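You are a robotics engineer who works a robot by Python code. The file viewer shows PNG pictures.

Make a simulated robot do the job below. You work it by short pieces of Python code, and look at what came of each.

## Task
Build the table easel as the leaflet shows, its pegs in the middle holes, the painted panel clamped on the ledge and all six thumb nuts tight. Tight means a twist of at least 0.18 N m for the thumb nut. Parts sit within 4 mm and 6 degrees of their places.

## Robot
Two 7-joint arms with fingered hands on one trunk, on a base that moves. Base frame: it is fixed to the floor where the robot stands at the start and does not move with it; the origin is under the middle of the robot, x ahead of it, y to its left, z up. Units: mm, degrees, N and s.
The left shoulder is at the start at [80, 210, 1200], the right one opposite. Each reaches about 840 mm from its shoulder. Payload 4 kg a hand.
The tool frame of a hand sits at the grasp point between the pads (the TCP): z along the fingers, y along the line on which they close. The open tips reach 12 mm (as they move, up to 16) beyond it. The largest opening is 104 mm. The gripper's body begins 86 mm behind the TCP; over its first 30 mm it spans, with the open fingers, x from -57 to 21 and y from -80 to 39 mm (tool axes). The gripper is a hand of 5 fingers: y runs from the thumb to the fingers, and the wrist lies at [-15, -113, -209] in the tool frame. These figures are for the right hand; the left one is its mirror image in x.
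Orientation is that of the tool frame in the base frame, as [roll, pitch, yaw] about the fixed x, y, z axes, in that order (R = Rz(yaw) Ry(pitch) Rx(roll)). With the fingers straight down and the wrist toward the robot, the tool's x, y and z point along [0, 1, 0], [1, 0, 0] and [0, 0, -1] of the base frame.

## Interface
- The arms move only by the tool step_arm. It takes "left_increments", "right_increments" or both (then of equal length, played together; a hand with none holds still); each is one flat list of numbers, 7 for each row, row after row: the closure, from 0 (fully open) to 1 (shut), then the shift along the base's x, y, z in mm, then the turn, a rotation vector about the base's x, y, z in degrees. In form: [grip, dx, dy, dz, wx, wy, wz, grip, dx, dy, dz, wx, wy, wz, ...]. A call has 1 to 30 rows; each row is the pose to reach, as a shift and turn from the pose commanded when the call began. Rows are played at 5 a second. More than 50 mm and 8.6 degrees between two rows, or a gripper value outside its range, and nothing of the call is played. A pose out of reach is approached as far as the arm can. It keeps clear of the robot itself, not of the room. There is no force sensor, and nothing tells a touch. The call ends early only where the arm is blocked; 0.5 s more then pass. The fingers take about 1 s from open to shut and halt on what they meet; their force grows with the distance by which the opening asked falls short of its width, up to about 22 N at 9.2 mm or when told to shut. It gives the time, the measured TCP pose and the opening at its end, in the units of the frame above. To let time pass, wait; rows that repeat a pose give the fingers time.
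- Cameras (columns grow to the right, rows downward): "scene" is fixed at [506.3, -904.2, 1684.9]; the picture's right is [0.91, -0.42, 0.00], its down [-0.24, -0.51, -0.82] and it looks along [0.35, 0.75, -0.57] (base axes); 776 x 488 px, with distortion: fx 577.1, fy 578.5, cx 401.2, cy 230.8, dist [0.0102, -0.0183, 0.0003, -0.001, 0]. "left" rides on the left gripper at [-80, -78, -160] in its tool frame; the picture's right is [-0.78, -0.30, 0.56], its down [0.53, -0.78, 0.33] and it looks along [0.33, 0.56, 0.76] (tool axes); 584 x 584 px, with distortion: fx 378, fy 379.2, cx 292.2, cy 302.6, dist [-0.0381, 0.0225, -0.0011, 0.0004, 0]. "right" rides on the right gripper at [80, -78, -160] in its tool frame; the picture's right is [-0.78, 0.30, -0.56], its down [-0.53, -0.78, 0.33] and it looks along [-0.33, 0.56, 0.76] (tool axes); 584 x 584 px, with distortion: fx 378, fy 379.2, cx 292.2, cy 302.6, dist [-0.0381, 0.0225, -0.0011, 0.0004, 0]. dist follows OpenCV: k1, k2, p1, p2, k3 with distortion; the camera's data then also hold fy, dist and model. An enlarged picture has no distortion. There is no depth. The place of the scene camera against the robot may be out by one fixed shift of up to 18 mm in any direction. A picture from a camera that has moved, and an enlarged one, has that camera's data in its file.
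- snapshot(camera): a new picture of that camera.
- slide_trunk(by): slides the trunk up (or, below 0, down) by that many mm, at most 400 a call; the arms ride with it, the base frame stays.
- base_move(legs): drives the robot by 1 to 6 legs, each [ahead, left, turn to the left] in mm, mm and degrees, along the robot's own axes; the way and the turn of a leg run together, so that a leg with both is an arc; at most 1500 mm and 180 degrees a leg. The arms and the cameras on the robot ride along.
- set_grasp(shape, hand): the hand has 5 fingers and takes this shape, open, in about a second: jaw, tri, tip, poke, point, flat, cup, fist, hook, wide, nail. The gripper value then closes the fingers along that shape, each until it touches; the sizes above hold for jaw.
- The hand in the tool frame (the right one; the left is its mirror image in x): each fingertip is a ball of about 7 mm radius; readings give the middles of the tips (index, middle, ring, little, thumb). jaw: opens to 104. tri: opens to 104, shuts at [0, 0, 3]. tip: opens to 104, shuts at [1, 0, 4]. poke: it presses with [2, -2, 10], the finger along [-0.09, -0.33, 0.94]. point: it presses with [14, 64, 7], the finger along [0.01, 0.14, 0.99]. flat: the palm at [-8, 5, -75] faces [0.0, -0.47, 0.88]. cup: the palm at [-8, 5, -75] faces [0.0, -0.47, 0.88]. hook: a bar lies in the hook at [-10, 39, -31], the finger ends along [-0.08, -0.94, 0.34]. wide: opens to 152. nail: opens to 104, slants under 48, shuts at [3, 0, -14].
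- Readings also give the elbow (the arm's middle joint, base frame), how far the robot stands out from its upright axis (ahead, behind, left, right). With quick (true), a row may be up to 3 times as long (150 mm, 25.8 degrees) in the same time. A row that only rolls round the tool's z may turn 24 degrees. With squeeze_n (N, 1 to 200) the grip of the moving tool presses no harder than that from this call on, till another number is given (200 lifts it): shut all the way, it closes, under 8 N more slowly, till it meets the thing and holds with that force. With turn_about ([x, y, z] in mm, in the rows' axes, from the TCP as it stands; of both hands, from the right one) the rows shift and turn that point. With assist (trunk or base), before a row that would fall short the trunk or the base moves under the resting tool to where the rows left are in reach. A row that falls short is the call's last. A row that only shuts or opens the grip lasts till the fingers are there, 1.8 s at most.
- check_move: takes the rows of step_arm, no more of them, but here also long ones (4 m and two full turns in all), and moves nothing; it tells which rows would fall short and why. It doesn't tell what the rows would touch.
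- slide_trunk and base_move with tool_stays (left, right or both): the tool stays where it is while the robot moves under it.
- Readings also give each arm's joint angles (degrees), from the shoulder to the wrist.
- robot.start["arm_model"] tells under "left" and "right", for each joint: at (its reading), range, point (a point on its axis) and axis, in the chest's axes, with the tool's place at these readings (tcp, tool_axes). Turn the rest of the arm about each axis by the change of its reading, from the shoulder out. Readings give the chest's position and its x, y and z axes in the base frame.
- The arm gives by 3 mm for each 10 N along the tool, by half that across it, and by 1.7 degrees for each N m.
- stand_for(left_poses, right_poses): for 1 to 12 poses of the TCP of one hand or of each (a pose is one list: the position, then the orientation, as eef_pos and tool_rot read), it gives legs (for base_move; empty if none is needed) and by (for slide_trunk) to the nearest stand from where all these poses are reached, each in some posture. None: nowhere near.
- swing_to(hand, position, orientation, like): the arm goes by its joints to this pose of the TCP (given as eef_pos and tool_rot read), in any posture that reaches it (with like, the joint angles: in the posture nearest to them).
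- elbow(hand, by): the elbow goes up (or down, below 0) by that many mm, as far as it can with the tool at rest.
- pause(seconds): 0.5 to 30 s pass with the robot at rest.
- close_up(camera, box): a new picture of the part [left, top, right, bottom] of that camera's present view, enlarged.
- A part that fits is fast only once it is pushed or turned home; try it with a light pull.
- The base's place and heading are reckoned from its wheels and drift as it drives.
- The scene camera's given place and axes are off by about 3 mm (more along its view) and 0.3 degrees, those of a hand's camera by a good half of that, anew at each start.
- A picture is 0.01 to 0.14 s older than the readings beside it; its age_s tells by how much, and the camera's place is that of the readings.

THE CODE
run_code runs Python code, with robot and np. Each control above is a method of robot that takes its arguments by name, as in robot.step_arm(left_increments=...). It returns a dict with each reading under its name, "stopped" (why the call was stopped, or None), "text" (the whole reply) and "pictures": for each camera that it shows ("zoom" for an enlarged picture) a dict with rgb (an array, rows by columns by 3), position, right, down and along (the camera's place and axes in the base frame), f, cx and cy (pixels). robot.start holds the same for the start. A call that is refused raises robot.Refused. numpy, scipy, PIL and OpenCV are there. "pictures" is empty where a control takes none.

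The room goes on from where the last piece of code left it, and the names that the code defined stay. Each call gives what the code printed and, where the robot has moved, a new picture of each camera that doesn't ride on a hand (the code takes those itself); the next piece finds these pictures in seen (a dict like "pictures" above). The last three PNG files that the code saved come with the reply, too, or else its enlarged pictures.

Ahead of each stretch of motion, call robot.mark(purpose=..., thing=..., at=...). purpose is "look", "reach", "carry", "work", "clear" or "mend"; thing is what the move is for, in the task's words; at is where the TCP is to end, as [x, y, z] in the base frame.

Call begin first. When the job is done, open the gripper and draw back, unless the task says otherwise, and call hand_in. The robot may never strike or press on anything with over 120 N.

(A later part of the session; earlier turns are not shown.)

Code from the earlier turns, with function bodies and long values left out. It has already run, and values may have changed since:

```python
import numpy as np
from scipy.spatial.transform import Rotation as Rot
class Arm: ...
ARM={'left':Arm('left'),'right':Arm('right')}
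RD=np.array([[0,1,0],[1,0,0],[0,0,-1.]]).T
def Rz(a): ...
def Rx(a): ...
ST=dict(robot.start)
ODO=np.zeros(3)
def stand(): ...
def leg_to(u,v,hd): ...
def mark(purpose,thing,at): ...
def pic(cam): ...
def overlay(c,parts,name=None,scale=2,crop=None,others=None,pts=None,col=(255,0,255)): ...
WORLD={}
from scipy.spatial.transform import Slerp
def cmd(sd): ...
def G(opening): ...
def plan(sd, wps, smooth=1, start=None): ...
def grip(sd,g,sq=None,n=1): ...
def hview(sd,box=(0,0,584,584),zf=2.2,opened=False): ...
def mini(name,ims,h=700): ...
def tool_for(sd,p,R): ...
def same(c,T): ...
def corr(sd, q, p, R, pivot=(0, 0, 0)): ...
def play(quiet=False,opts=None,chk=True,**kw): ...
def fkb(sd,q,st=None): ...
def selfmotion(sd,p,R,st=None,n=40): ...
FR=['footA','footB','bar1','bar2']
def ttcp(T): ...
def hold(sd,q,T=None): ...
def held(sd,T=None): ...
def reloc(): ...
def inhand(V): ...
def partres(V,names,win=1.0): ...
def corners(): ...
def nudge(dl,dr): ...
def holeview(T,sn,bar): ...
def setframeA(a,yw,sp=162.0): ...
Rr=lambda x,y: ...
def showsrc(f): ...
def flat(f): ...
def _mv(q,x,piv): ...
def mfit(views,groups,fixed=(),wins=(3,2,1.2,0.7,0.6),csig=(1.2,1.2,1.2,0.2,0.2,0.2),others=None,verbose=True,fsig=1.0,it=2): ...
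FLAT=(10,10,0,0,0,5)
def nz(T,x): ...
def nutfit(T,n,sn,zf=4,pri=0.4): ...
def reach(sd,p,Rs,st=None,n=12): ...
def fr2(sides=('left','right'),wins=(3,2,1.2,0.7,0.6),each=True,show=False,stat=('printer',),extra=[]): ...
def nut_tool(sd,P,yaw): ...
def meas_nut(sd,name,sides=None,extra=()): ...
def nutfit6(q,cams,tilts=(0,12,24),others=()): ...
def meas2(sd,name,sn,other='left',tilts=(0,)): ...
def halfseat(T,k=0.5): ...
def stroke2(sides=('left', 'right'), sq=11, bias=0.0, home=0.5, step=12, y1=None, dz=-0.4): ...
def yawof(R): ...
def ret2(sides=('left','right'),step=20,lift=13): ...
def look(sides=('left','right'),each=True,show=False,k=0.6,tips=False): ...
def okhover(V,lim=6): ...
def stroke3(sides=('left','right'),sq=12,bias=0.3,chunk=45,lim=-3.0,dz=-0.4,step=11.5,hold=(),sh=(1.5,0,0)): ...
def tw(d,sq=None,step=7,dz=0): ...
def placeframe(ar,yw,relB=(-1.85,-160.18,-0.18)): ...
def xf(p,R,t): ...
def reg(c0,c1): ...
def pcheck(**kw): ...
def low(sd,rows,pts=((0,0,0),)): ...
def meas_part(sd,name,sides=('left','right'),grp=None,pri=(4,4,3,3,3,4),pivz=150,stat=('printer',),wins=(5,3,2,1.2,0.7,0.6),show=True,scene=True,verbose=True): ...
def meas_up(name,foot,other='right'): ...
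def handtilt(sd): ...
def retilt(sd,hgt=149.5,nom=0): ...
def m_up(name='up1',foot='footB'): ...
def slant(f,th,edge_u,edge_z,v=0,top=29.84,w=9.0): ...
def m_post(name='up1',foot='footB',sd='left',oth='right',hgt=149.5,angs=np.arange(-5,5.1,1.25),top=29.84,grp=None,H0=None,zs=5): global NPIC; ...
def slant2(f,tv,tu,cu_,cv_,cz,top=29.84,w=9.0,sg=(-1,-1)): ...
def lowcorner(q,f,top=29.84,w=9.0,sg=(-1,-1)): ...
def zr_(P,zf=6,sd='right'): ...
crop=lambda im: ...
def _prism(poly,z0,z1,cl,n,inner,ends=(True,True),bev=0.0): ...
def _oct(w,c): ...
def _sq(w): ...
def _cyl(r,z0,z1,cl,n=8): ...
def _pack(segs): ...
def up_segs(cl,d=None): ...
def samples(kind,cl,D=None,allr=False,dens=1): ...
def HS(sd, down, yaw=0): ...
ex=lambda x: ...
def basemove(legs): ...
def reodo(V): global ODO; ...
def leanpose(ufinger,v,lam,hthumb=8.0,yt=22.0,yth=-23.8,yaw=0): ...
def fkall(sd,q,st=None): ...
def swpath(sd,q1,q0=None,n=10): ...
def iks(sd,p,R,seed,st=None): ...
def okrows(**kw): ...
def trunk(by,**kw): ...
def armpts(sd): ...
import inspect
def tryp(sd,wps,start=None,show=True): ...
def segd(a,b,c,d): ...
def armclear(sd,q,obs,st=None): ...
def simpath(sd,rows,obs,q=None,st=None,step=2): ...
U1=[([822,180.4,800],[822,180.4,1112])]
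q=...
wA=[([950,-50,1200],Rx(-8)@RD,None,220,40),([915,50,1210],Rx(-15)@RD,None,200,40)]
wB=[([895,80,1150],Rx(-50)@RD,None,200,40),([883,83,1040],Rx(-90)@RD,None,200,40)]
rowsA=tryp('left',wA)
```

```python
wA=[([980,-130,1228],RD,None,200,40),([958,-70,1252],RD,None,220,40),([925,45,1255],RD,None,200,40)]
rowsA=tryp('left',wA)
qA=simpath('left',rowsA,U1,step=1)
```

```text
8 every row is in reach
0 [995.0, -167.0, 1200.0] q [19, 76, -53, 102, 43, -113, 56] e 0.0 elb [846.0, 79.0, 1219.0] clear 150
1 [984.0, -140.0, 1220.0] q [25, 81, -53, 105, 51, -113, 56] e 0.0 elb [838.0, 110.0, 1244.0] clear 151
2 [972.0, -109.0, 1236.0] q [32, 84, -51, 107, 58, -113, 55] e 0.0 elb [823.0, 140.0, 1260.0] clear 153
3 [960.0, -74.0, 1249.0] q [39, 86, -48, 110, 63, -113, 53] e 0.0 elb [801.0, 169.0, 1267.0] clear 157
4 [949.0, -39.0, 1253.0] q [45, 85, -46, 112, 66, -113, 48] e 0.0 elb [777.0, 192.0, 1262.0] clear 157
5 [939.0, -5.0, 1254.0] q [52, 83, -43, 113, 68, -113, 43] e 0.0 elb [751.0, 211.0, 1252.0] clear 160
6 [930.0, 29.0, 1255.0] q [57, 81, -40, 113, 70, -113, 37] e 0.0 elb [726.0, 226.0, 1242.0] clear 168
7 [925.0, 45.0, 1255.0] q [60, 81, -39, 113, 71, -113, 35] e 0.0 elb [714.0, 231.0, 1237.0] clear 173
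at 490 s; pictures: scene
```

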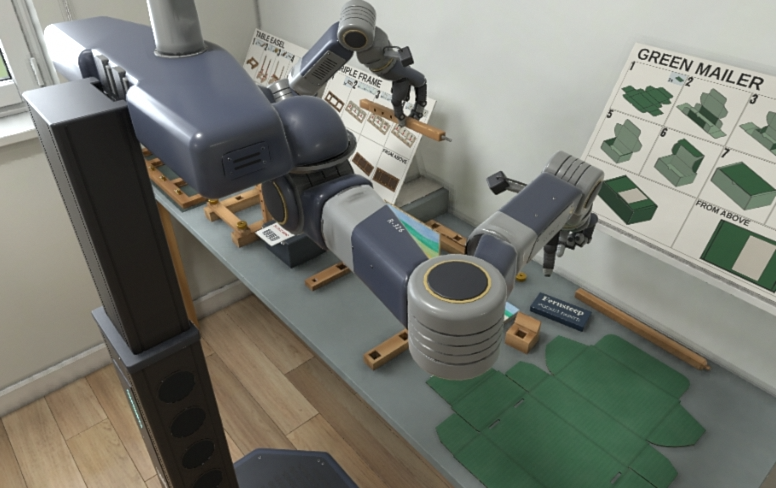

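```python
mark('carry','second upright',[870,313,1255])
play(left=rowsA); print(armpts('left'))
lg=leg_to(445,30,0); print(lg)
assert armpts('left')[0][2]>1215 and armpts('left')[0][0]<760
basemove([lg] if not isinstance(lg[0],(list,tuple)) else lg)
print(armpts('left'))
TL=hview('left'); TR=hview('right',opened=True)
mini('a.png',[pic('left'),pic('right')],h=900)
```

```text
left at [922.9, 44.2, 1253.7] off [-2.1, -0.8, -1.3] [0.0, -0.1, 0.51] open 11.7 q [72, 92, -50, 114, 83, -98, 39] t 492.9
(array([ 659.55,  262.4 , 1297.4 ]), array([ 809.36,   58.17, 1462.5 ]))
[-55.40851539749399, 268.19207657840184, -0.005336575972059943]
left at [868.3, 318.5, 1253.8] off [-0.9, 1.2, -1.2] [-0.1, -0.1, 0.51] open 11.7 q [72, 92, -50, 114, 83, -98, 39] t 495.3
right at [881.6, -336.2, 1098.5] off [4.9, 2.8, -0.2] [-0.15, -0.16, 0.17] open 43.9 q [93, 91, -89, 103, 101, -55, -18] t 495.3
stand [ 444.61   34.13    0.01 1301.4 ]
(array([ 604.01,  531.5 , 1299.8 ]), array([ 754.77,  332.88, 1462.58]))
at 495 s; pictures: scene, a.png
```

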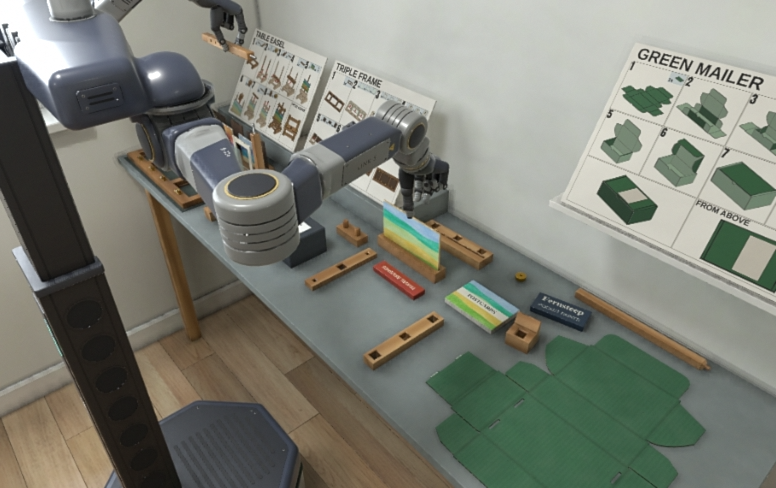

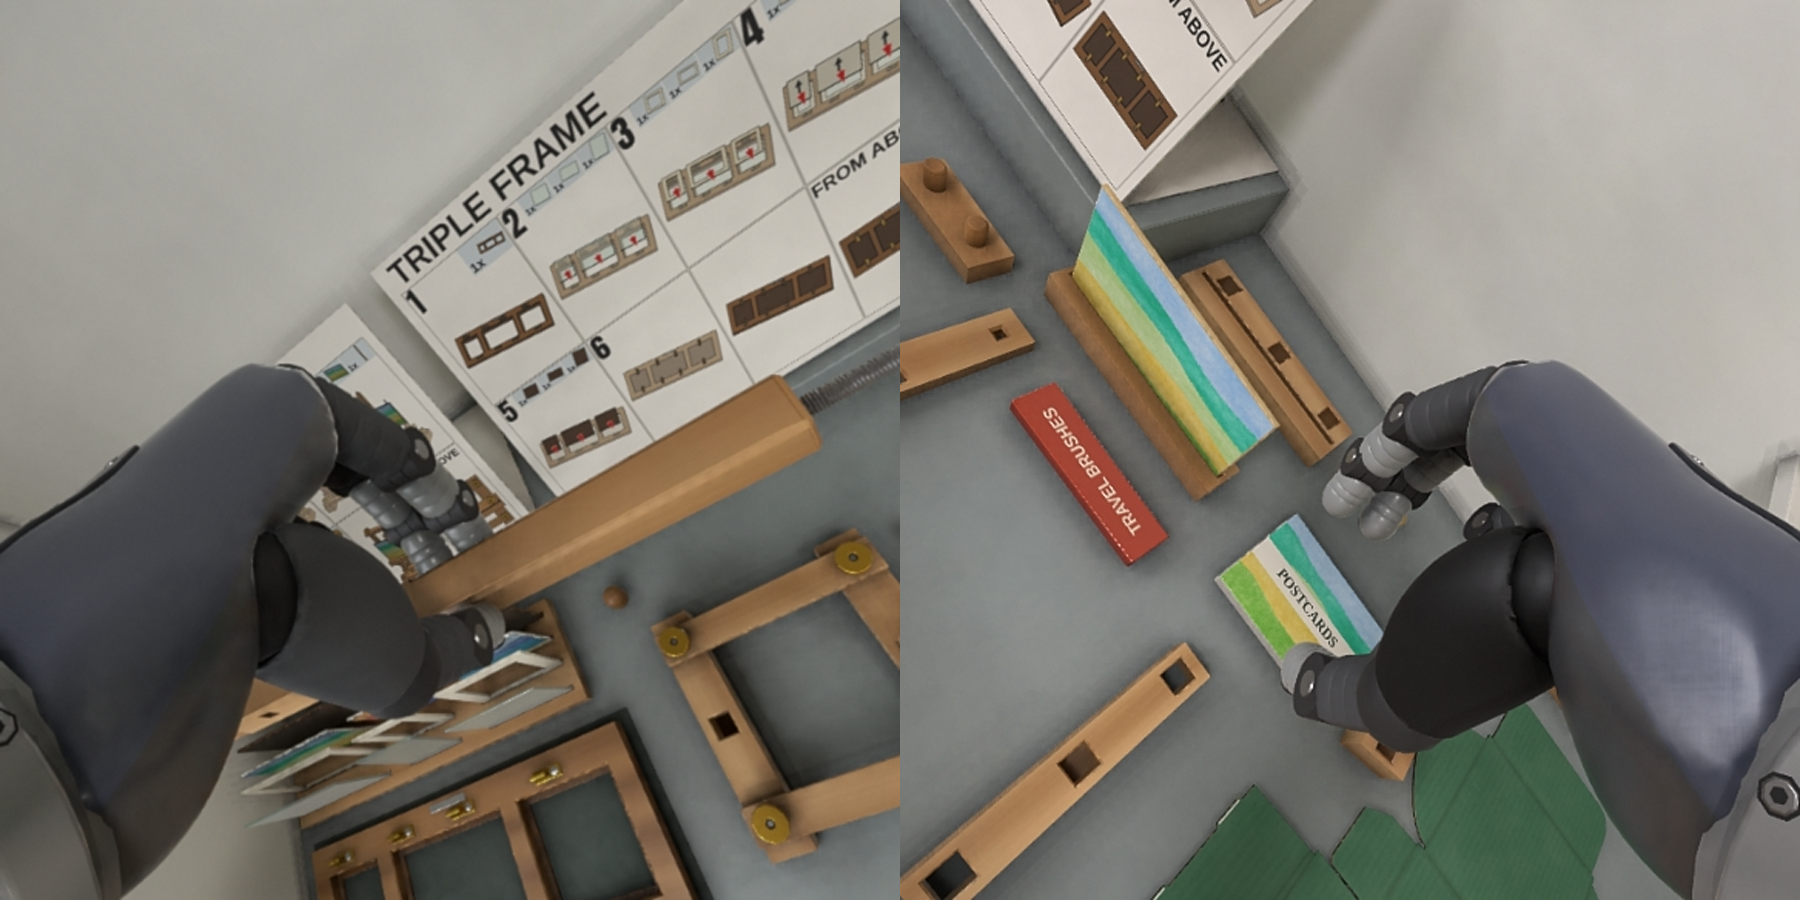

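```python
held('left',TL)
V=mfit([TL,TR],[],fixed=FR+['nut2','nut3','nut4','rail','top','holder','ledge','brush','cards','panel','pegblock'],csig=(8,8,2,.3,.3,.6),wins=(14,9,6,4,2,1.2,.7,.6))
V=reodo(V); print(ODO, stand())
V=mfit(V,[],fixed=FR+['nut2','nut3','nut4','rail','top','holder','ledge','brush','cards','panel','pegblock'],csig=(2,2,2,.25,.25,.25),wins=(3,2,1.2,.7,.6))
a=overlay(same(pic('left'),V[0]),[WORLD[n] for n in FR+['up1']],scale=1.6); b=overlay(same(pic('right'),V[1]),[WORLD[n] for n in ['rail','top','holder','ledge','brush','cards','panel','pegblock']],scale=1.6)
mini('a.png',[a,b],h=930)
```

```text
left [2.89, 10.71, -0.34, 0.97, -0.07, 0.17] {'footA': (148, 0.08), 'footB': (63, 0.13), 'bar1': (157, 0.28), 'nut3': (142, 0.31), 'nut4': (170, 0.36), 'bar2': (61, 0.25), 'nut2': (65, 0.32)}
  right [1.31, -1.16, 0.24, 0.04, 0.03, 0.3] {'top': (202, 0.08), 'holder': (219, 0.2), 'ledge': (627, 0.09), 'brush': (242, 0.07), 'panel': (337, 0.1), 'pegblock': (124, 0.09), 'rail': (291, 0.06), 'cards': (437, 0.08)}
ODO [ 9.47 -6.05 -0.29] -> [14.17 -4.78 -0.72]
  rest left [ 1.2   4.17 -0.35  0.97 -0.07 -0.26]
  rest right [ 0.65 -4.29  0.24  0.04  0.03 -0.13]
[14.17 -4.78 -0.72] [ 449.62   38.48   -0.42 1301.4 ]
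  left [1.35, 1.56, 0.04, 0.72, -0.08, -0.23] {'footA': (147, 0.08), 'footB': (64, 0.12), 'bar1': (162, 0.23), 'nut3': (140, 0.33), 'nut4': (172, 0.48), 'bar2': (61, 0.28), 'nut2': (65, 0.34)}
  right [0.66, -4.27, 0.22, 0.04, 0.03, -0.12] {'top': (202, 0.09), 'holder': (219, 0.19), 'ledge': (629, 0.09), 'brush': (242, 0.07), 'panel': (338, 0.1), 'pegblock': (124, 0.09), 'rail': (290, 0.06), 'cards': (437, 0.08)}
at 495 s; pictures: a.png
```

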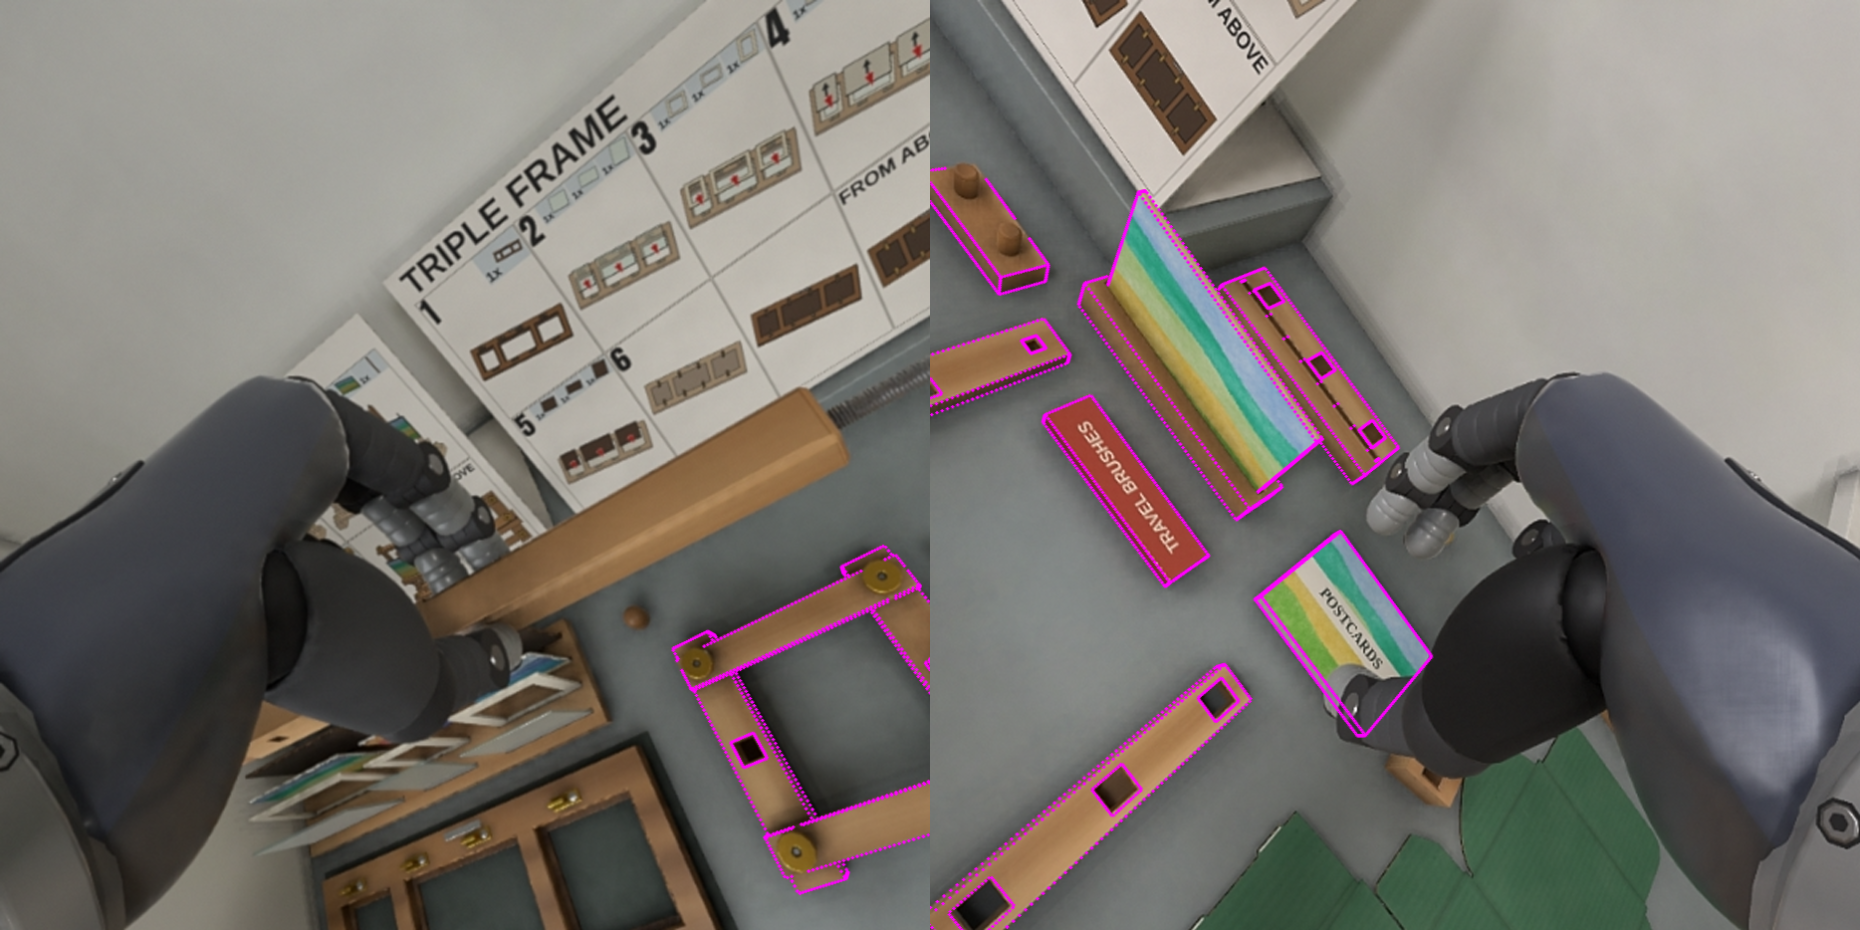

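```python
V=mfit(V,[],fixed=['footA','footB','bar1','bar2','rail','top','holder','ledge','brush','cards','panel','pegblock'],csig=(8,8,2,.05,.05,.4),wins=(3,2,1.2,.7,.6))
V=reodo(V); print(ODO,stand())
fA=WORLD['footA']
ph,Rh=slant2(fA,10,7,5.5,5,30); print(ph,np.round(Rh,3))
pt,Rt=tool_for('left',ph,Rh); print(pt,Rot.from_matrix(Rt@RD.T).as_euler('xyz',degrees=True))
p0,R0=cmd('left')
Rm=Slerp([0,1],Rot.from_matrix([R0,Rt]))(0.55).as_matrix()
wL=[((p0+pt)/2+[0,15,15],Rm,None,150,35),(pt,Rt,None,130,30)]
rowsL=tryp('left',wL); simpath('left',rowsL,U1,step=3); print(low('left',rowsL[::2],pts=((0,0,0),(0,0,308))))
r=WORLD['rail']
for yw in (r.yaw(),r.yaw()-180):
    Rg=Rz(yw)@RD; pg=r.w([0,0,14])+Rg[:,1]*2.5
    wR=[(pg+[10,5,130],Rz(yw*0.75+6)@RD,G(50),180,40),(pg+[0,0,45],Rg,G(52),120,40),(pg,Rg,None,60)]
    rowsR=tryp('right',wR); simpath('right',rowsR,U1,step=6)
```

```text
left [0.7, -6.08, 0.7, -0.0, -0.01, -0.16] {'footA': (144, 0.08), 'footB': (66, 0.07), 'bar1': (173, 0.13), 'bar2': (62, 0.3)}
  right [0.68, -4.31, 0.25, 0.03, 0.02, -0.12] {'top': (200, 0.09), 'holder': (219, 0.19), 'ledge': (629, 0.09), 'brush': (242, 0.07), 'panel': (337, 0.11), 'pegblock': (124, 0.09), 'rail': (291, 0.06), 'cards': (437, 0.08)}
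ODO [14.17 -4.78 -0.72] -> [ 8.97 -4.82 -0.57]
  rest left [ 0.91 -0.22  0.71 -0.   -0.01 -0.01]
  rest right [-0.92 -0.18  0.25  0.03  0.02  0.03]
[ 8.97 -4.82 -0.57] [ 444.31   37.32   -0.27 1301.4 ]
[828.51 345.74 862.43] [[ 0.98 -0.02 -0.17]
 [-0.    0.99 -0.12]
 [ 0.17  0.12  0.98]]
[ 801.12  331.09 1028.39] [-81.15  -6.63   5.44]
14 every row is in reach
0 [868.0, 320.0, 1248.0] q [73, 88, -50, 114, 83, -96, 38] e 0.0 elb [597.0, 536.0, 1281.0] clear 247
3 [852.0, 330.0, 1203.0] q [84, 67, -51, 116, 86, -89, 29] e 0.0 elb [536.0, 517.0, 1173.0] clear 228
6 [836.0, 339.0, 1158.0] q [95, 46, -54, 111, 92, -87, 17] e 0.0 elb [490.0, 453.0, 1086.0] clear 219
9 [820.0, 336.0, 1099.0] q [105, 27, -59, 103, 95, -91, 3] e 0.0 elb [474.0, 365.0, 1030.0] clear 208
12 [804.0, 332.0, 1038.0] q [105, 11, -50, 88, 94, -102, -8] e 0.0 elb [497.0, 287.0, 1005.0] clear 211
13 [801.0, 331.0, 1028.0] q [105, 10, -49, 85, 95, -103, -10] e 0.0 elb [499.0, 281.0, 1004.0] clear 211
[[[878, 487, 1224], [869, 483, 1157], [860, 472, 1093], [853, 452, 1034], [845, 423, 975], [837, 390, 921], [830, 354, 873]], [[855, 182, 1257], [844, 194, 1259], [832, 213, 1258], [819, 238, 1253], [806, 258, 1232], [793, 279, 1205], [779, 302, 1172]]]
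15 every row is in reach
0 [871.0, -340.0, 1087.0] q [93, 88, -90, 102, 103, -56, -24] e 0.0 elb [485.0, -473.0, 1292.0] clear 502
6 [827.0, -366.0, 940.0] q [87, 70, -97, 77, 110, -76, -90] e 0.0 elb [514.0, -458.0, 1202.0] clear 502
12 [817.0, -371.0, 831.0] q [77, 61, -102, 56, 107, -78, -115] e 0.0 elb [559.0, -436.0, 1159.0] clear 502
14 [817.0, -371.0, 814.0] q [76, 59, -102, 53, 107, -77, -118] e 0.0 elb [564.0, -431.0, 1151.0] clear 502
20 every row is in reach
0 [873.0, -339.0, 1092.0] q [93, 91, -91, 105, 98, -53, -12] e 0.0 elb [482.0, -472.0, 1306.0] clear 502
6 [847.0, -357.0, 1010.0] q [93, 84, -107, 118, 43, -58, 64] e 0.0 elb [483.0, -471.0, 1275.0] clear 502
12 [824.0, -372.0, 917.0] q [84, 62, -112, 108, 20, -90, 107] e 0.0 elb [530.0, -443.0, 1168.0] clear 454
18 [817.0, -376.0, 820.0] q [78, 49, -113, 88, 14, -90, 122] e 0.0 elb [550.0, -404.0, 1110.0] clear 443
19 [817.0, -376.0, 814.0] q [78, 48, -114, 87, 14, -90, 122] e 0.0 elb [551.0, -402.0, 1108.0] clear 443
at 495 s; pictures: scene
```

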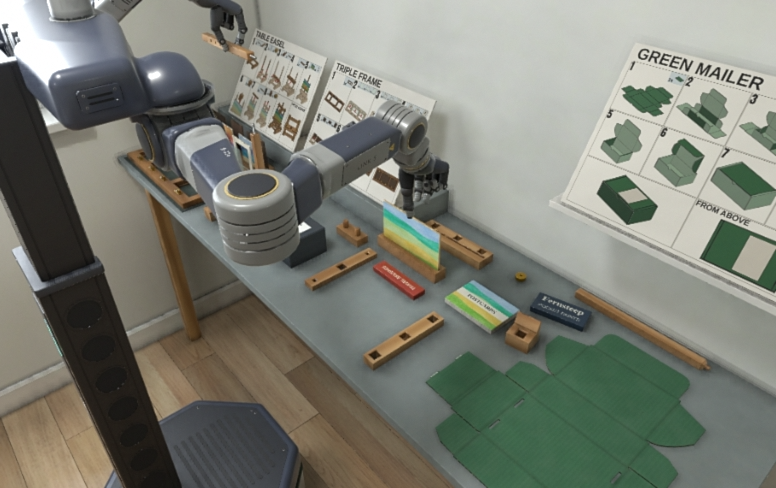

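```python
pf,Rf=tool_for('left',fA.w([0,0,3.85]),fA.R); print(pf,Rot.from_matrix(Rf@RD.T).as_euler('xyz',degrees=True))
p2_,R2_=tool_for('left',*slant2(fA,9,6,-2,-1.5,-2.5))
rows=tryp('left',wL+[(p2_,R2_,None,100),(pf+[0,0,19],Rf,None,100),(pf,Rf,None,100)])
for s_ in selfmotion('left',pf,Rf,n=40)[::3]:
    q=s_[1] if isinstance(s_,tuple) else s_
    print('   ',np.round(q).astype(int).tolist(),fkb('left',q)[2][3].round().tolist())
Rg=Rz(r.yaw())@RD; pg=r.w([0,0,14])+Rg[:,1]*2.5
wR=[(pg+[10,5,130],Rz(73)@RD,G(50),180,40),(pg+[0,0,45],Rg,G(52),120,40),(pg,Rg,None,60)]
wV=[(pg+[0,0,60],Rg,None,120),([880,-150,980],Rz(92)@RD,None,220),([965,125,990],Rz(95)@RD,None,220)]
wP=[([930,150,1180],Rz(50)@RD,None,220),([825,260,1160],RD,None,220),([825,260,844],RD,None,220)]
rows=tryp('right',wR+wV); simpath('right',rows,U1,step=5)
rows=tryp('right',wR+wV+wP); simpath('right',rows,U1+[([823,341,800],[823,341,1112])],step=3)
```

```text
[825.2  346.74 972.52] [-87.18   3.97   4.97]
18 every row is in reach
    [90, 70, -140, 68, -162, -68, -54] [509.0, 533.0, 1213.0]
    [79, 13, -24, 68, 88, -103, -10] [526.0, 298.0, 1006.0]
    [37, 14, 32, 68, 73, -113, -11] [575.0, 271.0, 1007.0]
30 every row is in reach
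0 [871.0, -340.0, 1087.0] q [93, 88, -90, 102, 103, -56, -24] e 0.0 elb [485.0, -473.0, 1292.0] clear 502
5 [832.0, -363.0, 962.0] q [89, 72, -96, 81, 110, -73, -82] e 0.0 elb [505.0, -460.0, 1211.0] clear 502
10 [817.0, -371.0, 852.0] q [79, 63, -101, 60, 107, -79, -113] e 0.0 elb [553.0, -442.0, 1168.0] clear 502
15 [817.0, -371.0, 854.0] q [79, 63, -101, 60, 108, -79, -113] e 0.0 elb [552.0, -443.0, 1170.0] clear 502
20 [861.0, -215.0, 949.0] q [69, 69, -98, 85, 107, -72, -81] e 0.0 elb [604.0, -444.0, 1198.0] clear 398
25 [921.0, -17.0, 985.0] q [35, 73, -92, 79, 104, -62, -57] e 0.0 elb [745.0, -355.0, 1214.0] clear 221
29 [965.0, 125.0, 990.0] q [6, 75, -87, 54, 106, -60, -56] e 0.0 elb [807.0, -224.0, 1225.0] clear 153
49 every row is in reach
0 [871.0, -340.0, 1086.0] q [93, 88, -90, 102, 103, -56, -24] e 0.0 elb [485.0, -473.0, 1291.0] clear 502
3 [847.0, -354.0, 1011.0] q [92, 77, -94, 90, 109, -66, -61] e 0.0 elb [490.0, -466.0, 1234.0] clear 502
6 [826.0, -366.0, 936.0] q [87, 70, -98, 76, 110, -76, -91] e 0.0 elb [515.0, -457.0, 1200.0] clear 502
9 [818.0, -370.0, 866.0] q [80, 64, -101, 63, 108, -79, -110] e 0.0 elb [547.0, -445.0, 1174.0] clear 502
12 [817.0, -371.0, 827.0] q [77, 60, -102, 55, 107, -78, -116] e 0.0 elb [560.0, -435.0, 1157.0] clear 502
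15 [817.0, -371.0, 859.0] q [79, 64, -101, 61, 108, -80, -112] e 0.0 elb [551.0, -444.0, 1172.0] clear 502
18 [842.0, -281.0, 917.0] q [76, 67, -100, 78, 107, -76, -93] e 0.0 elb [569.0, -449.0, 1188.0] clear 462
21 [875.0, -168.0, 971.0] q [62, 71, -96, 87, 107, -70, -73] e 0.0 elb [636.0, -435.0, 1206.0] clear 352
24 [912.0, -46.0, 984.0] q [40, 73, -93, 82, 104, -63, -59] e 0.0 elb [726.0, -375.0, 1213.0] clear 243
27 [951.0, 78.0, 988.0] q [16, 74, -89, 64, 105, -60, -55] e 0.0 elb [793.0, -272.0, 1221.0] clear 164
30 [954.0, 133.0, 1052.0] q [10, 84, -90, 69, 100, -54, -27] e 0.0 elb [810.0, -248.0, 1270.0] clear 140
33 [935.0, 146.0, 1152.0] q [10, 102, -91, 81, 91, -55, 18] e 0.0 elb [806.0, -247.0, 1363.0] clear 155
36 [894.0, 187.0, 1173.0] q [-2, 112, -98, 85, 81, -63, 61] e 0.0 elb [798.0, -185.0, 1418.0] clear 141
39 [845.0, 239.0, 1164.0] q [-23, 113, -105, 78, 79, -81, 92] e 0.0 elb [780.0, -87.0, 1425.0] clear 128
42 [825.0, 260.0, 1082.0] q [-33, 104, -112, 72, 74, -82, 107] e 0.0 elb [775.0, -35.0, 1382.0] clear 85
45 [825.0, 260.0, 952.0] q [-37, 89, -121, 66, 65, -73, 115] e 0.0 elb [773.0, -10.0, 1308.0] clear 79
48 [825.0, 260.0, 844.0] q [-42, 75, -126, 51, 59, -64, 117] e 0.0 elb [750.0, 10.0, 1237.0] clear 79
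at 495 s; pictures: scene
```

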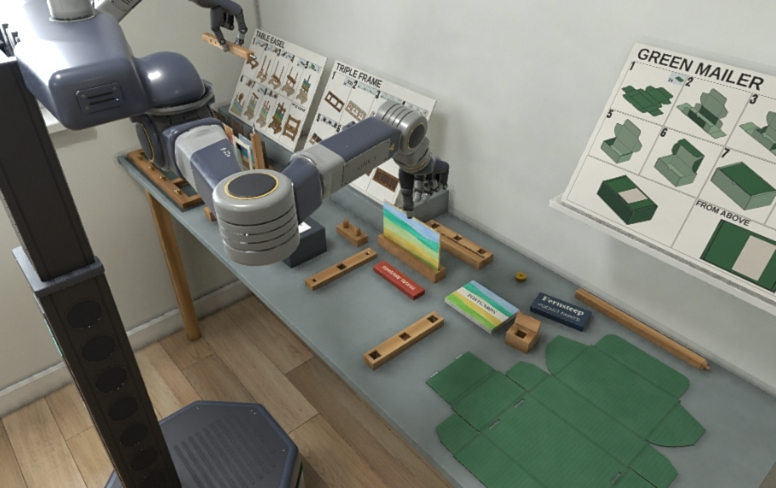

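```python
Rg=Rz(r.yaw())@RD; pg=r.w([0,0,14])+Rg[:,1]*2.5+Rg[:,0]*6
wR=[(pg+[10,5,130],Rz(73)@RD,G(50),180,40),(pg+[0,0,42],Rg,G(52),120,40)]
mark('carry','second upright',pt)
play(left=plan('left',wL),right=plan('right',wR))
print(armpts('left'))
TR=hview('right',opened=True); TL=hview('left')
VR=mfit([TR],[(['rail'],FLAT)],fixed=['brush','top','cards','holder','printer','panel','pegblock'],csig=(2,2,2,.25,.25,.25),wins=(5,3,2,1.2,.7,.6))
q=held('left',TL)
VL=mfit([TL],[(['up2'],(2,2,2,4,4,5),q.w([0,0,169]))],fixed=FR+['up1','printer'],csig=(2,2,2,.25,.25,.25),wins=(6,4,2,1.2,.7,.6))
hold('left',WORLD['up2'],VL[0])
a=overlay(same(pic('left'),VL[0]),[WORLD[n] for n in FR+['up1','up2']],scale=1.6); b=overlay(same(pic('right'),VR[0]),[WORLD[n] for n in ['rail','top','holder','brush','cards','panel','pegblock']],scale=1.6)
mini('a.png',[a,b],h=930)
```

```text
left at [801.0, 331.1, 1027.9] off [-0.2, 0.0, -0.5] [-0.05, 0.81, 0.35] open 11.7 q [96, 8, -36, 86, 92, -106, -9] t 499.3
right at [815.1, -370.9, 856.2] off [4.4, -0.0, 0.2] [0.5, -0.1, 0.2] open 51.5 q [80, 63, -101, 62, 108, -80, -112] t 499.3
(array([ 513.35,  270.84, 1002.8 ]), array([ 666.32,  527.38, 1033.81]))
  right [2.62, 5.41, 0.01, 0.26, -0.25, 0.28] {'top': (534, 0.11), 'printer': (272, 0.26), 'holder': (43, 0.24), 'panel': (57, 0.1), 'pegblock': (155, 0.24), 'rail': (401, 0.06), 'brush': (5, 0.23), 'cards': (79, 0.24)}
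   rail [816.06, -370.84, 799.95] [0.0, 0.0, 89.14] d [-0.63, 2.56, 0.0, 0.0, 0.0, -0.29] sd [0.16, 0.12, 0.0, 0.0, 0.0, 0.05]
  left [1.46, -3.25, -0.81, -0.43, -0.14, -0.15] {'up2': (223, 0.02), 'up1': (342, 0.13), 'footA': (6, 0.45), 'footB': (94, 0.14), 'bar2': (37, 0.21), 'printer': (200, 0.39)}
   up2 [821.07, 350.85, 859.96] [7.23, -8.6, 2.74] d [-2.51, 2.26, -1.78, 0.18, 0.75, 2.49] sd [0.23, 0.41, 0.22, 0.32, 0.19, 0.62]
  in hand [168.91, 6.53, 10.72] [-92.1, -3.0, 93.2] tcp [799.0, 333.2, 1027.0] cmd off [-2.1, 2.1, -1.4]
at 499 s; pictures: scene, a.png
```

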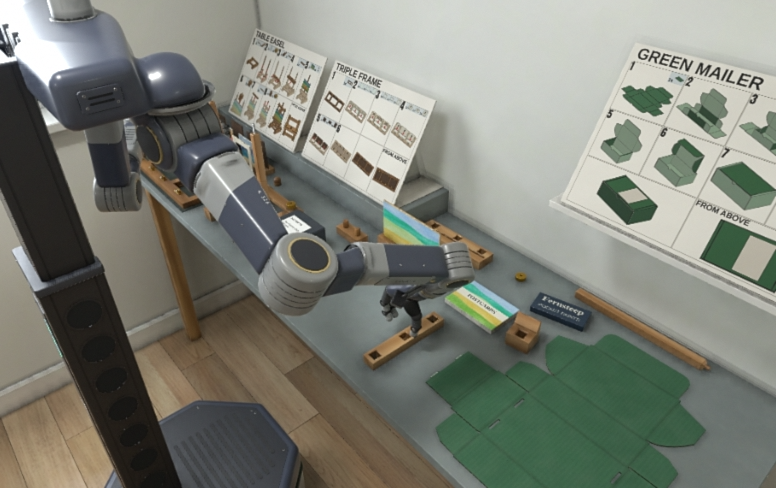

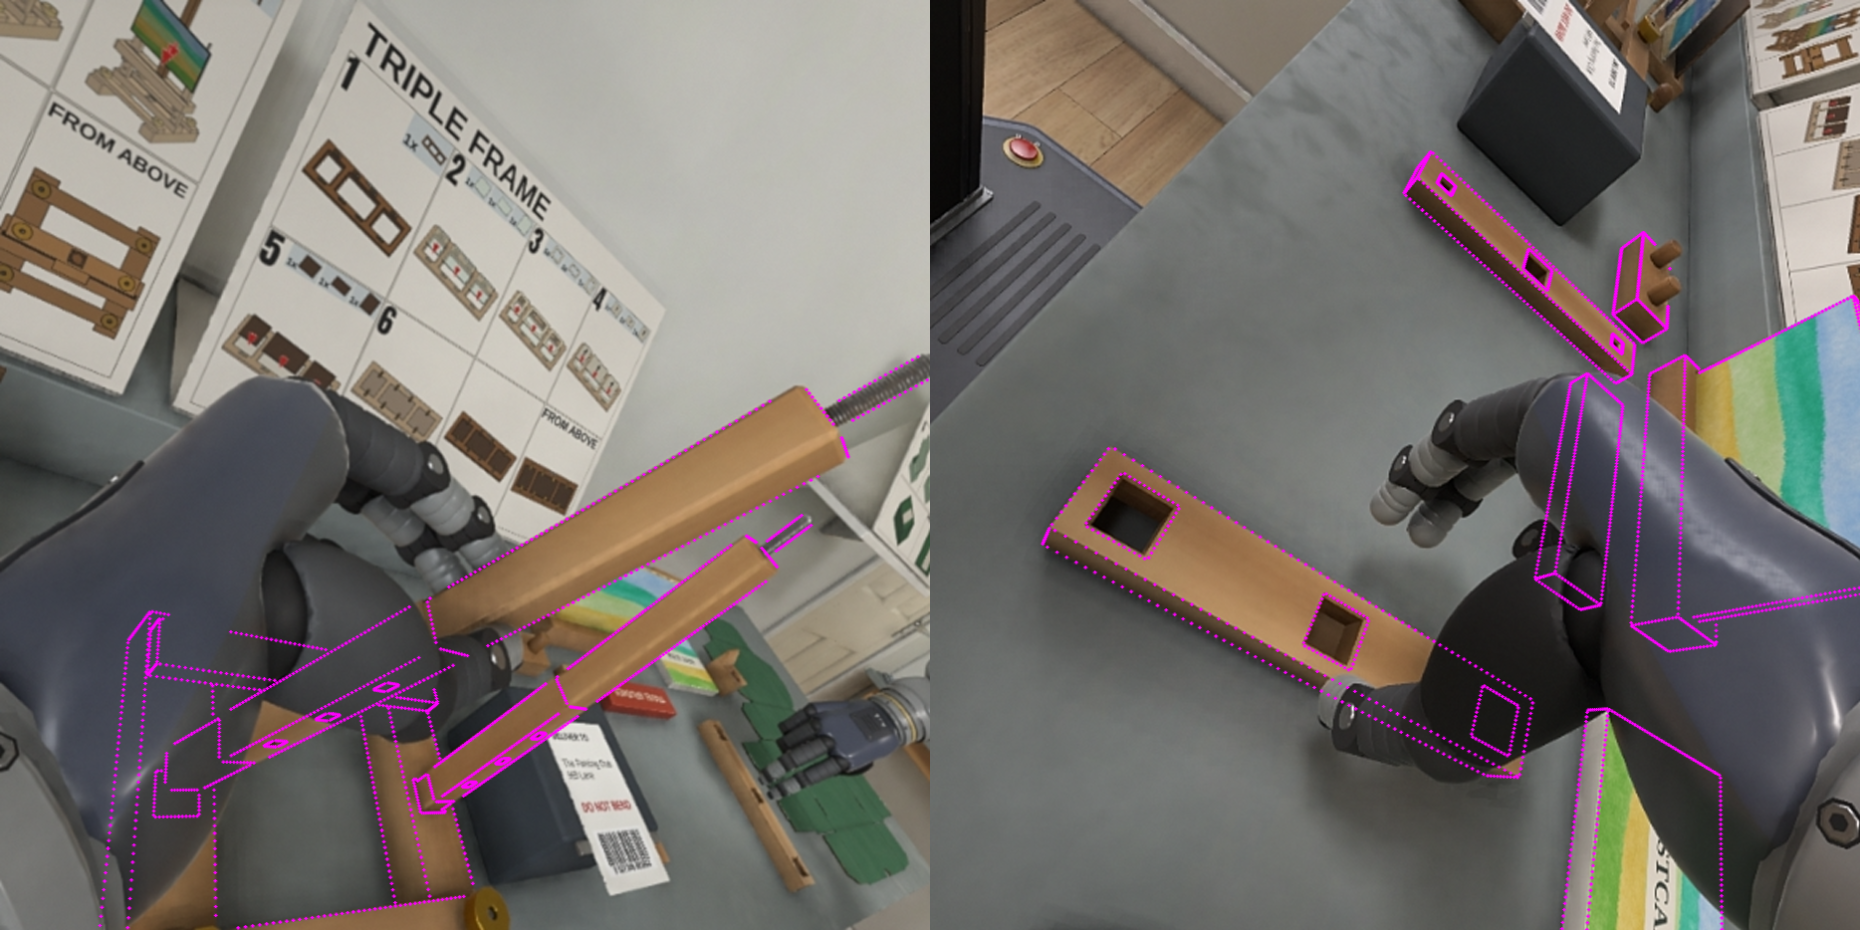

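```python
print(ttcp(VR[0])[0],cmd('right')[0])
halfseat(VR[0],0.85)
r=WORLD['rail']; Rg=Rz(r.yaw())@RD; pg=r.w([0,0,14])+Rg[:,1]*2.5+Rg[:,0]*6
mark('reach','lower rail',pg)
play(right=plan('right',[(pg+[0,0,15],Rg,G(48),90),(pg,Rg,G(46),50)]))
grip('right',1.0,14)
TR=hview('right')
VR=mfit([TR],[(['rail'],FLAT)],fixed=['top','printer','panel','pegblock'],csig=(2,2,2,.25,.25,.25),wins=(5,3,2,1.2,.7,.6))
hold('right',WORLD['rail'],VR[0])
overlay(same(pic('right'),VR[0]),[WORLD[n] for n in ['rail','top']],'a.png',scale=1.6)
```

```text
[ 812.65 -367.48  856.23] [ 810.71 -370.84  855.95]
right at [813.1, -369.6, 812.3] off [3.0, -1.4, -1.7] [0.5, -0.11, 0.49] open 46.9 q [78, 59, -101, 55, 105, -78, -117] t 500.9
right at [813.2, -369.8, 812.2] off [3.1, -1.6, -1.8] [0.3, 0.1, 0.49] open 28.8 q [78, 59, -101, 55, 105, -78, -117] t 502.2
  tips [[8.3, 19.9, 4.3], [-9.5, 20.1, 4.5], [-25.1, -6.4, -56.9], [-36.3, -7.7, -63.3], [0.1, -21.8, 2.8]]
  right [3.06, 3.93, 1.33, 0.18, -0.27, 0.37] {'rail': (355, 0.08), 'top': (441, 0.09), 'printer': (189, 0.36), 'panel': (32, 0.1), 'pegblock': (115, 0.14)}
   rail [815.41, -369.09, 799.95] [0.0, 0.0, 88.86] d [-0.64, 1.75, 0.0, 0.0, 0.0, -0.28] sd [0.23, 0.15, 0.0, 0.0, 0.0, 0.05]
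  in hand [-5.32, -0.98, 13.46] [-179.8, -0.2, 90.4] tcp [810.1, -368.1, 813.4] cmd off [-0.0, 0.2, -0.6]
at 502 s; pictures: scene, a.png
```

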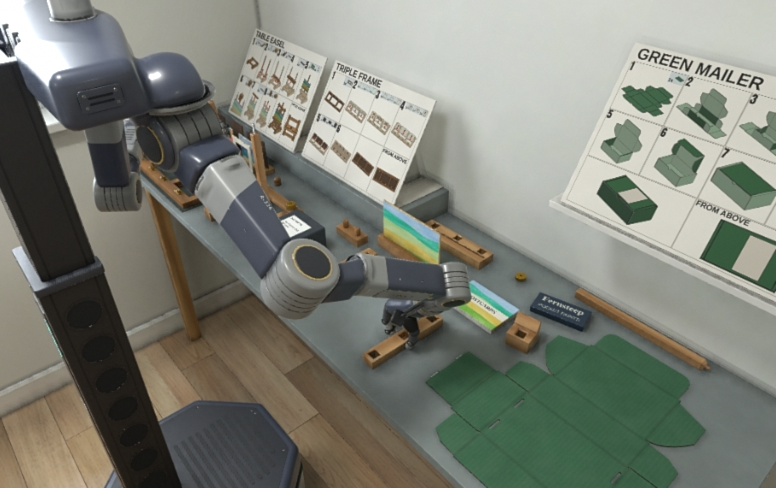

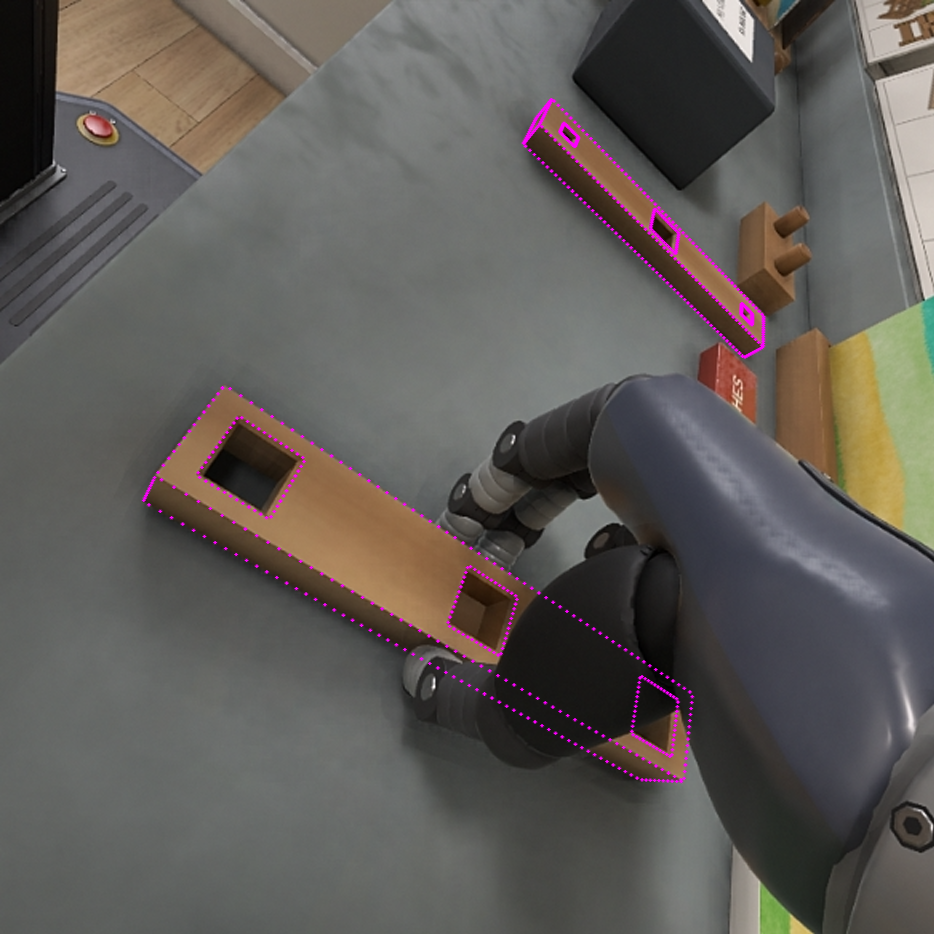

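```python
p0,R0=cmd('right')
wV=[(p0+[0,0,50],R0,None,110),([870,-170,975],Rz(92)@RD,None,220),([900,-20,985],Rz(93)@RD,None,220),([962,165,965],Rz(95)@RD,None,200)]
rows=tryp('right',wV); print(low('right',rows[::2],pts=((0,-98,0),(0,98,0))))
mark('carry','lower rail',[962,165,965])
play(right=rows)
print(armpts('right'))
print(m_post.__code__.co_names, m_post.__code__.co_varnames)
TR=hview('right')
q=held('right',TR)
VR=mfit([TR],[(['rail'],(2,2,2,3,3,3))],fixed=FR+['up1'],csig=(2,2,2,.25,.25,.25),wins=(6,4,2,1.2,.7,.6))
hold('right',WORLD['rail'],VR[0])
overlay(same(pic('right'),VR[0]),[WORLD[n] for n in ['rail','up1','up2']+FR],'a.png',scale=2)
```

```text
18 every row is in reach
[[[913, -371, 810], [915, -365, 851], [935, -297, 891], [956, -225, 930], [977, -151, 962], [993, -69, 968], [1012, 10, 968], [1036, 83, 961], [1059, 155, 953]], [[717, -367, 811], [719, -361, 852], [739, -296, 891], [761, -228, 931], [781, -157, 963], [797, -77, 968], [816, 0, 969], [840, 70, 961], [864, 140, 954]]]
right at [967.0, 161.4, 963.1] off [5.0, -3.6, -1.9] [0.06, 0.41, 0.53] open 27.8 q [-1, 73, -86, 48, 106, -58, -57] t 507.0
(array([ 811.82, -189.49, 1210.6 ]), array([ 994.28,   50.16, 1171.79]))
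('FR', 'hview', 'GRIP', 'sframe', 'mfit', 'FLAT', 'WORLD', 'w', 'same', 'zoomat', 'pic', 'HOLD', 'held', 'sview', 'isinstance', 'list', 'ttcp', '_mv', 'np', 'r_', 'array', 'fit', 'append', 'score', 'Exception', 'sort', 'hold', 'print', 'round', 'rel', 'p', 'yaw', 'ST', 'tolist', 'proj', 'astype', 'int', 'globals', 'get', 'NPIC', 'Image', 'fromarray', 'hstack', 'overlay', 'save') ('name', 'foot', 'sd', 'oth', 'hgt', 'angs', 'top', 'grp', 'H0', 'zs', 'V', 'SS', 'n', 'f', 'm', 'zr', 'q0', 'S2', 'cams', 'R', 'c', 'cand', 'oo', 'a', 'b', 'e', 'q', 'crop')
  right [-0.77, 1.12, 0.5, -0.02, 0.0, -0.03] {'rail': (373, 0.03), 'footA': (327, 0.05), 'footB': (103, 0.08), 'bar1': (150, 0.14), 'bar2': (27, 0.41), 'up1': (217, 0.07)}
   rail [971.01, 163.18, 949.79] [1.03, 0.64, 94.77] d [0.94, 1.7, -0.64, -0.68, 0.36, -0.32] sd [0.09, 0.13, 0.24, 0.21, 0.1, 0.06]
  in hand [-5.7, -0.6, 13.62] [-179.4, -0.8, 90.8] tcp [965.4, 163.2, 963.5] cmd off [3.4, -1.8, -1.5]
at 507 s; pictures: scene, a.png
```

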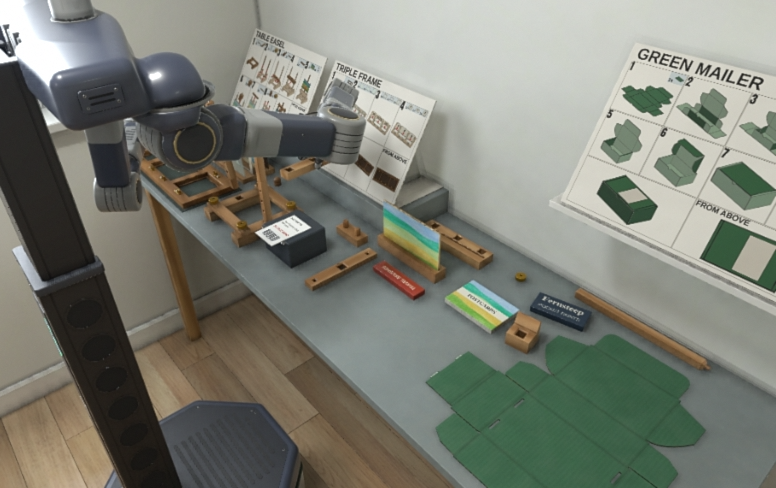

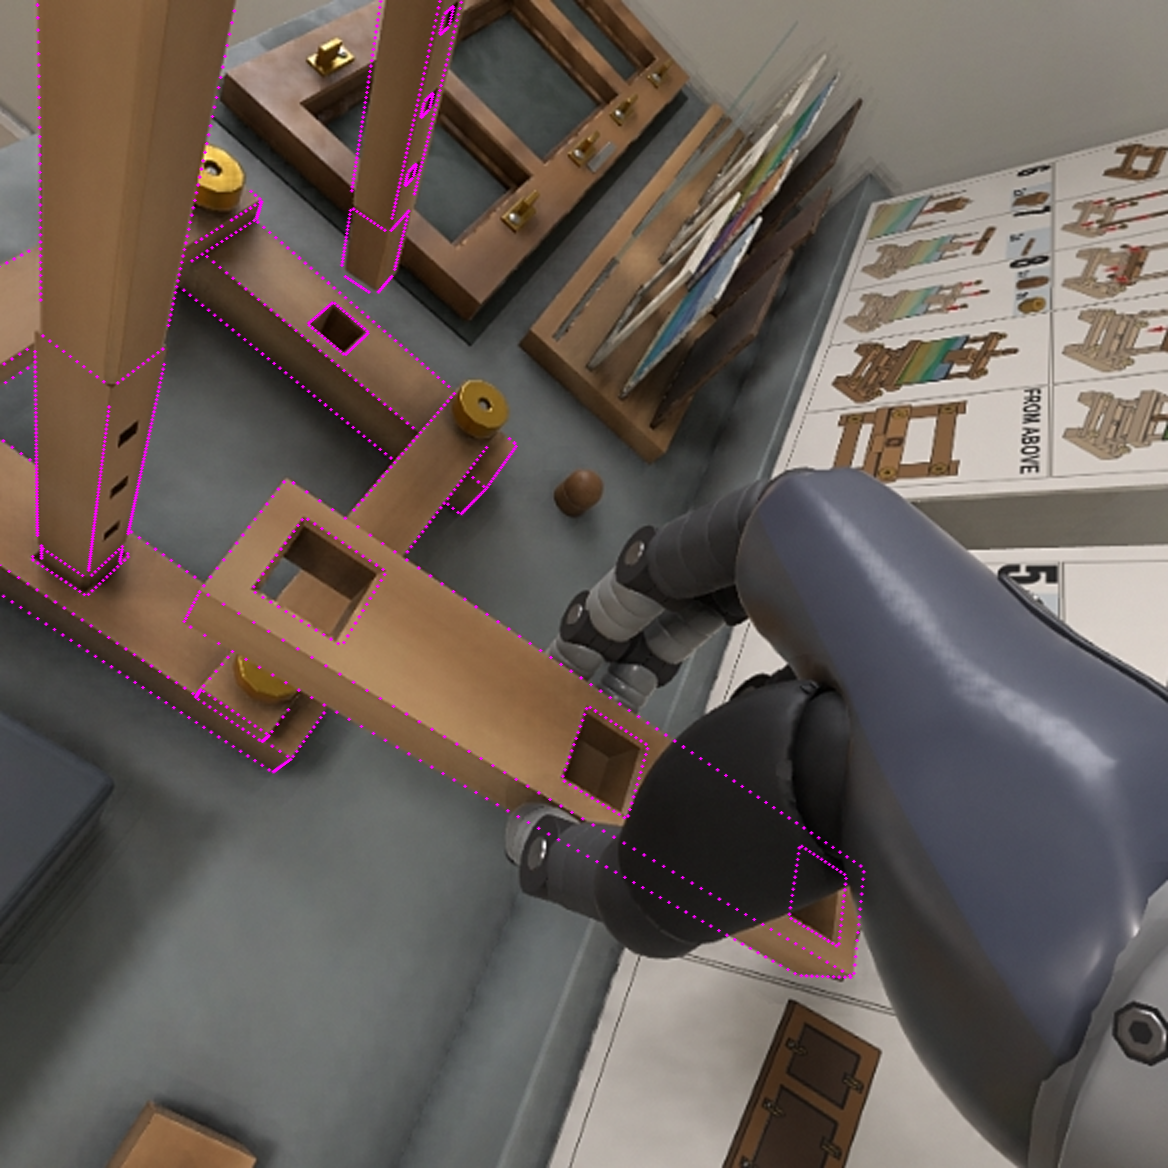

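```python
out=m_post('up2','footA','left','right',hgt=169)
print(type(out), out if not isinstance(out,tuple) else [type(o) for o in out])
print(lowcorner(WORLD['up2'],WORLD['footA']))
```

```text
in hand [168.93, 6.57, 10.85] [-92.2, -2.8, 93.3] tcp [799.0, 335.5, 1028.2] cmd off [-2.1, 4.4, -0.1]
scores [405, 404, 367, 111, 93, 75, 68, 58, 57] rel ([-1.72, 11.66, 61.25], [6.95, -8.79, 2.33]) A [823.3 340.8] -0.03 fingers [[-8.1, 10.8, 4.1], [8.8, 12.0, 4.3], [-0.4, -16.2, 2.5]]
<class 'tuple'> [<class 'list'>, <class 'list'>, <class 'Part'>]
[-1.1 11.4 29. ]
at 507 s; pictures: p13.png
```

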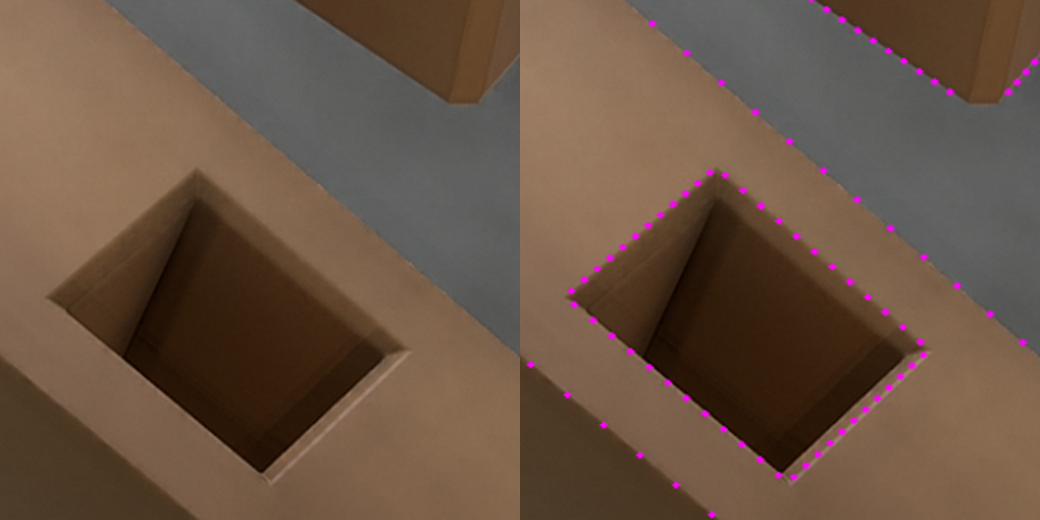

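```python
fA=WORLD['footA']; q=WORLD['up2']
pt,Rt=corr('left',q,*slant2(fA,10,7,5.5,5,3))
mark('carry','second upright',pt)
play(left=plan('left',[(pt+[0,0,6],Rt,None,45,15),(pt,Rt,None,20,15)]))
out=m_post('up2','footA','left','right',hgt=169)
print(lowcorner(WORLD['up2'],WORLD['footA']), np.round(ST['left_joint angles']))
```

```text
left at [801.2, 325.6, 1002.1] off [-2.5, 0.6, -0.0] [-0.28, 0.61, 0.44] open 12.2 q [94, 8, -37, 80, 92, -106, -15] t 509.1
  in hand [168.82, 11.58, 11.05] [-92.4, -3.7, 95.0] tcp [801.2, 328.2, 1001.8] cmd off [-2.5, 3.1, -0.3]
scores [476, 475, 173, 136, 127, 74, 70, 69, 47] rel ([9.82, 3.62, 36.13], [7.08, -11.7, -0.87]) A [823.3 340.8] -0.02 fingers [[-8.1, 10.8, 4.1], [7.5, 12.1, 4.3], [-0.4, -16.2, 2.5]]
[10.1  3.8  3.4] [  94.    8.  -37.   80.   92. -106.  -15.]
at 509 s; pictures: scene, p14.png
```

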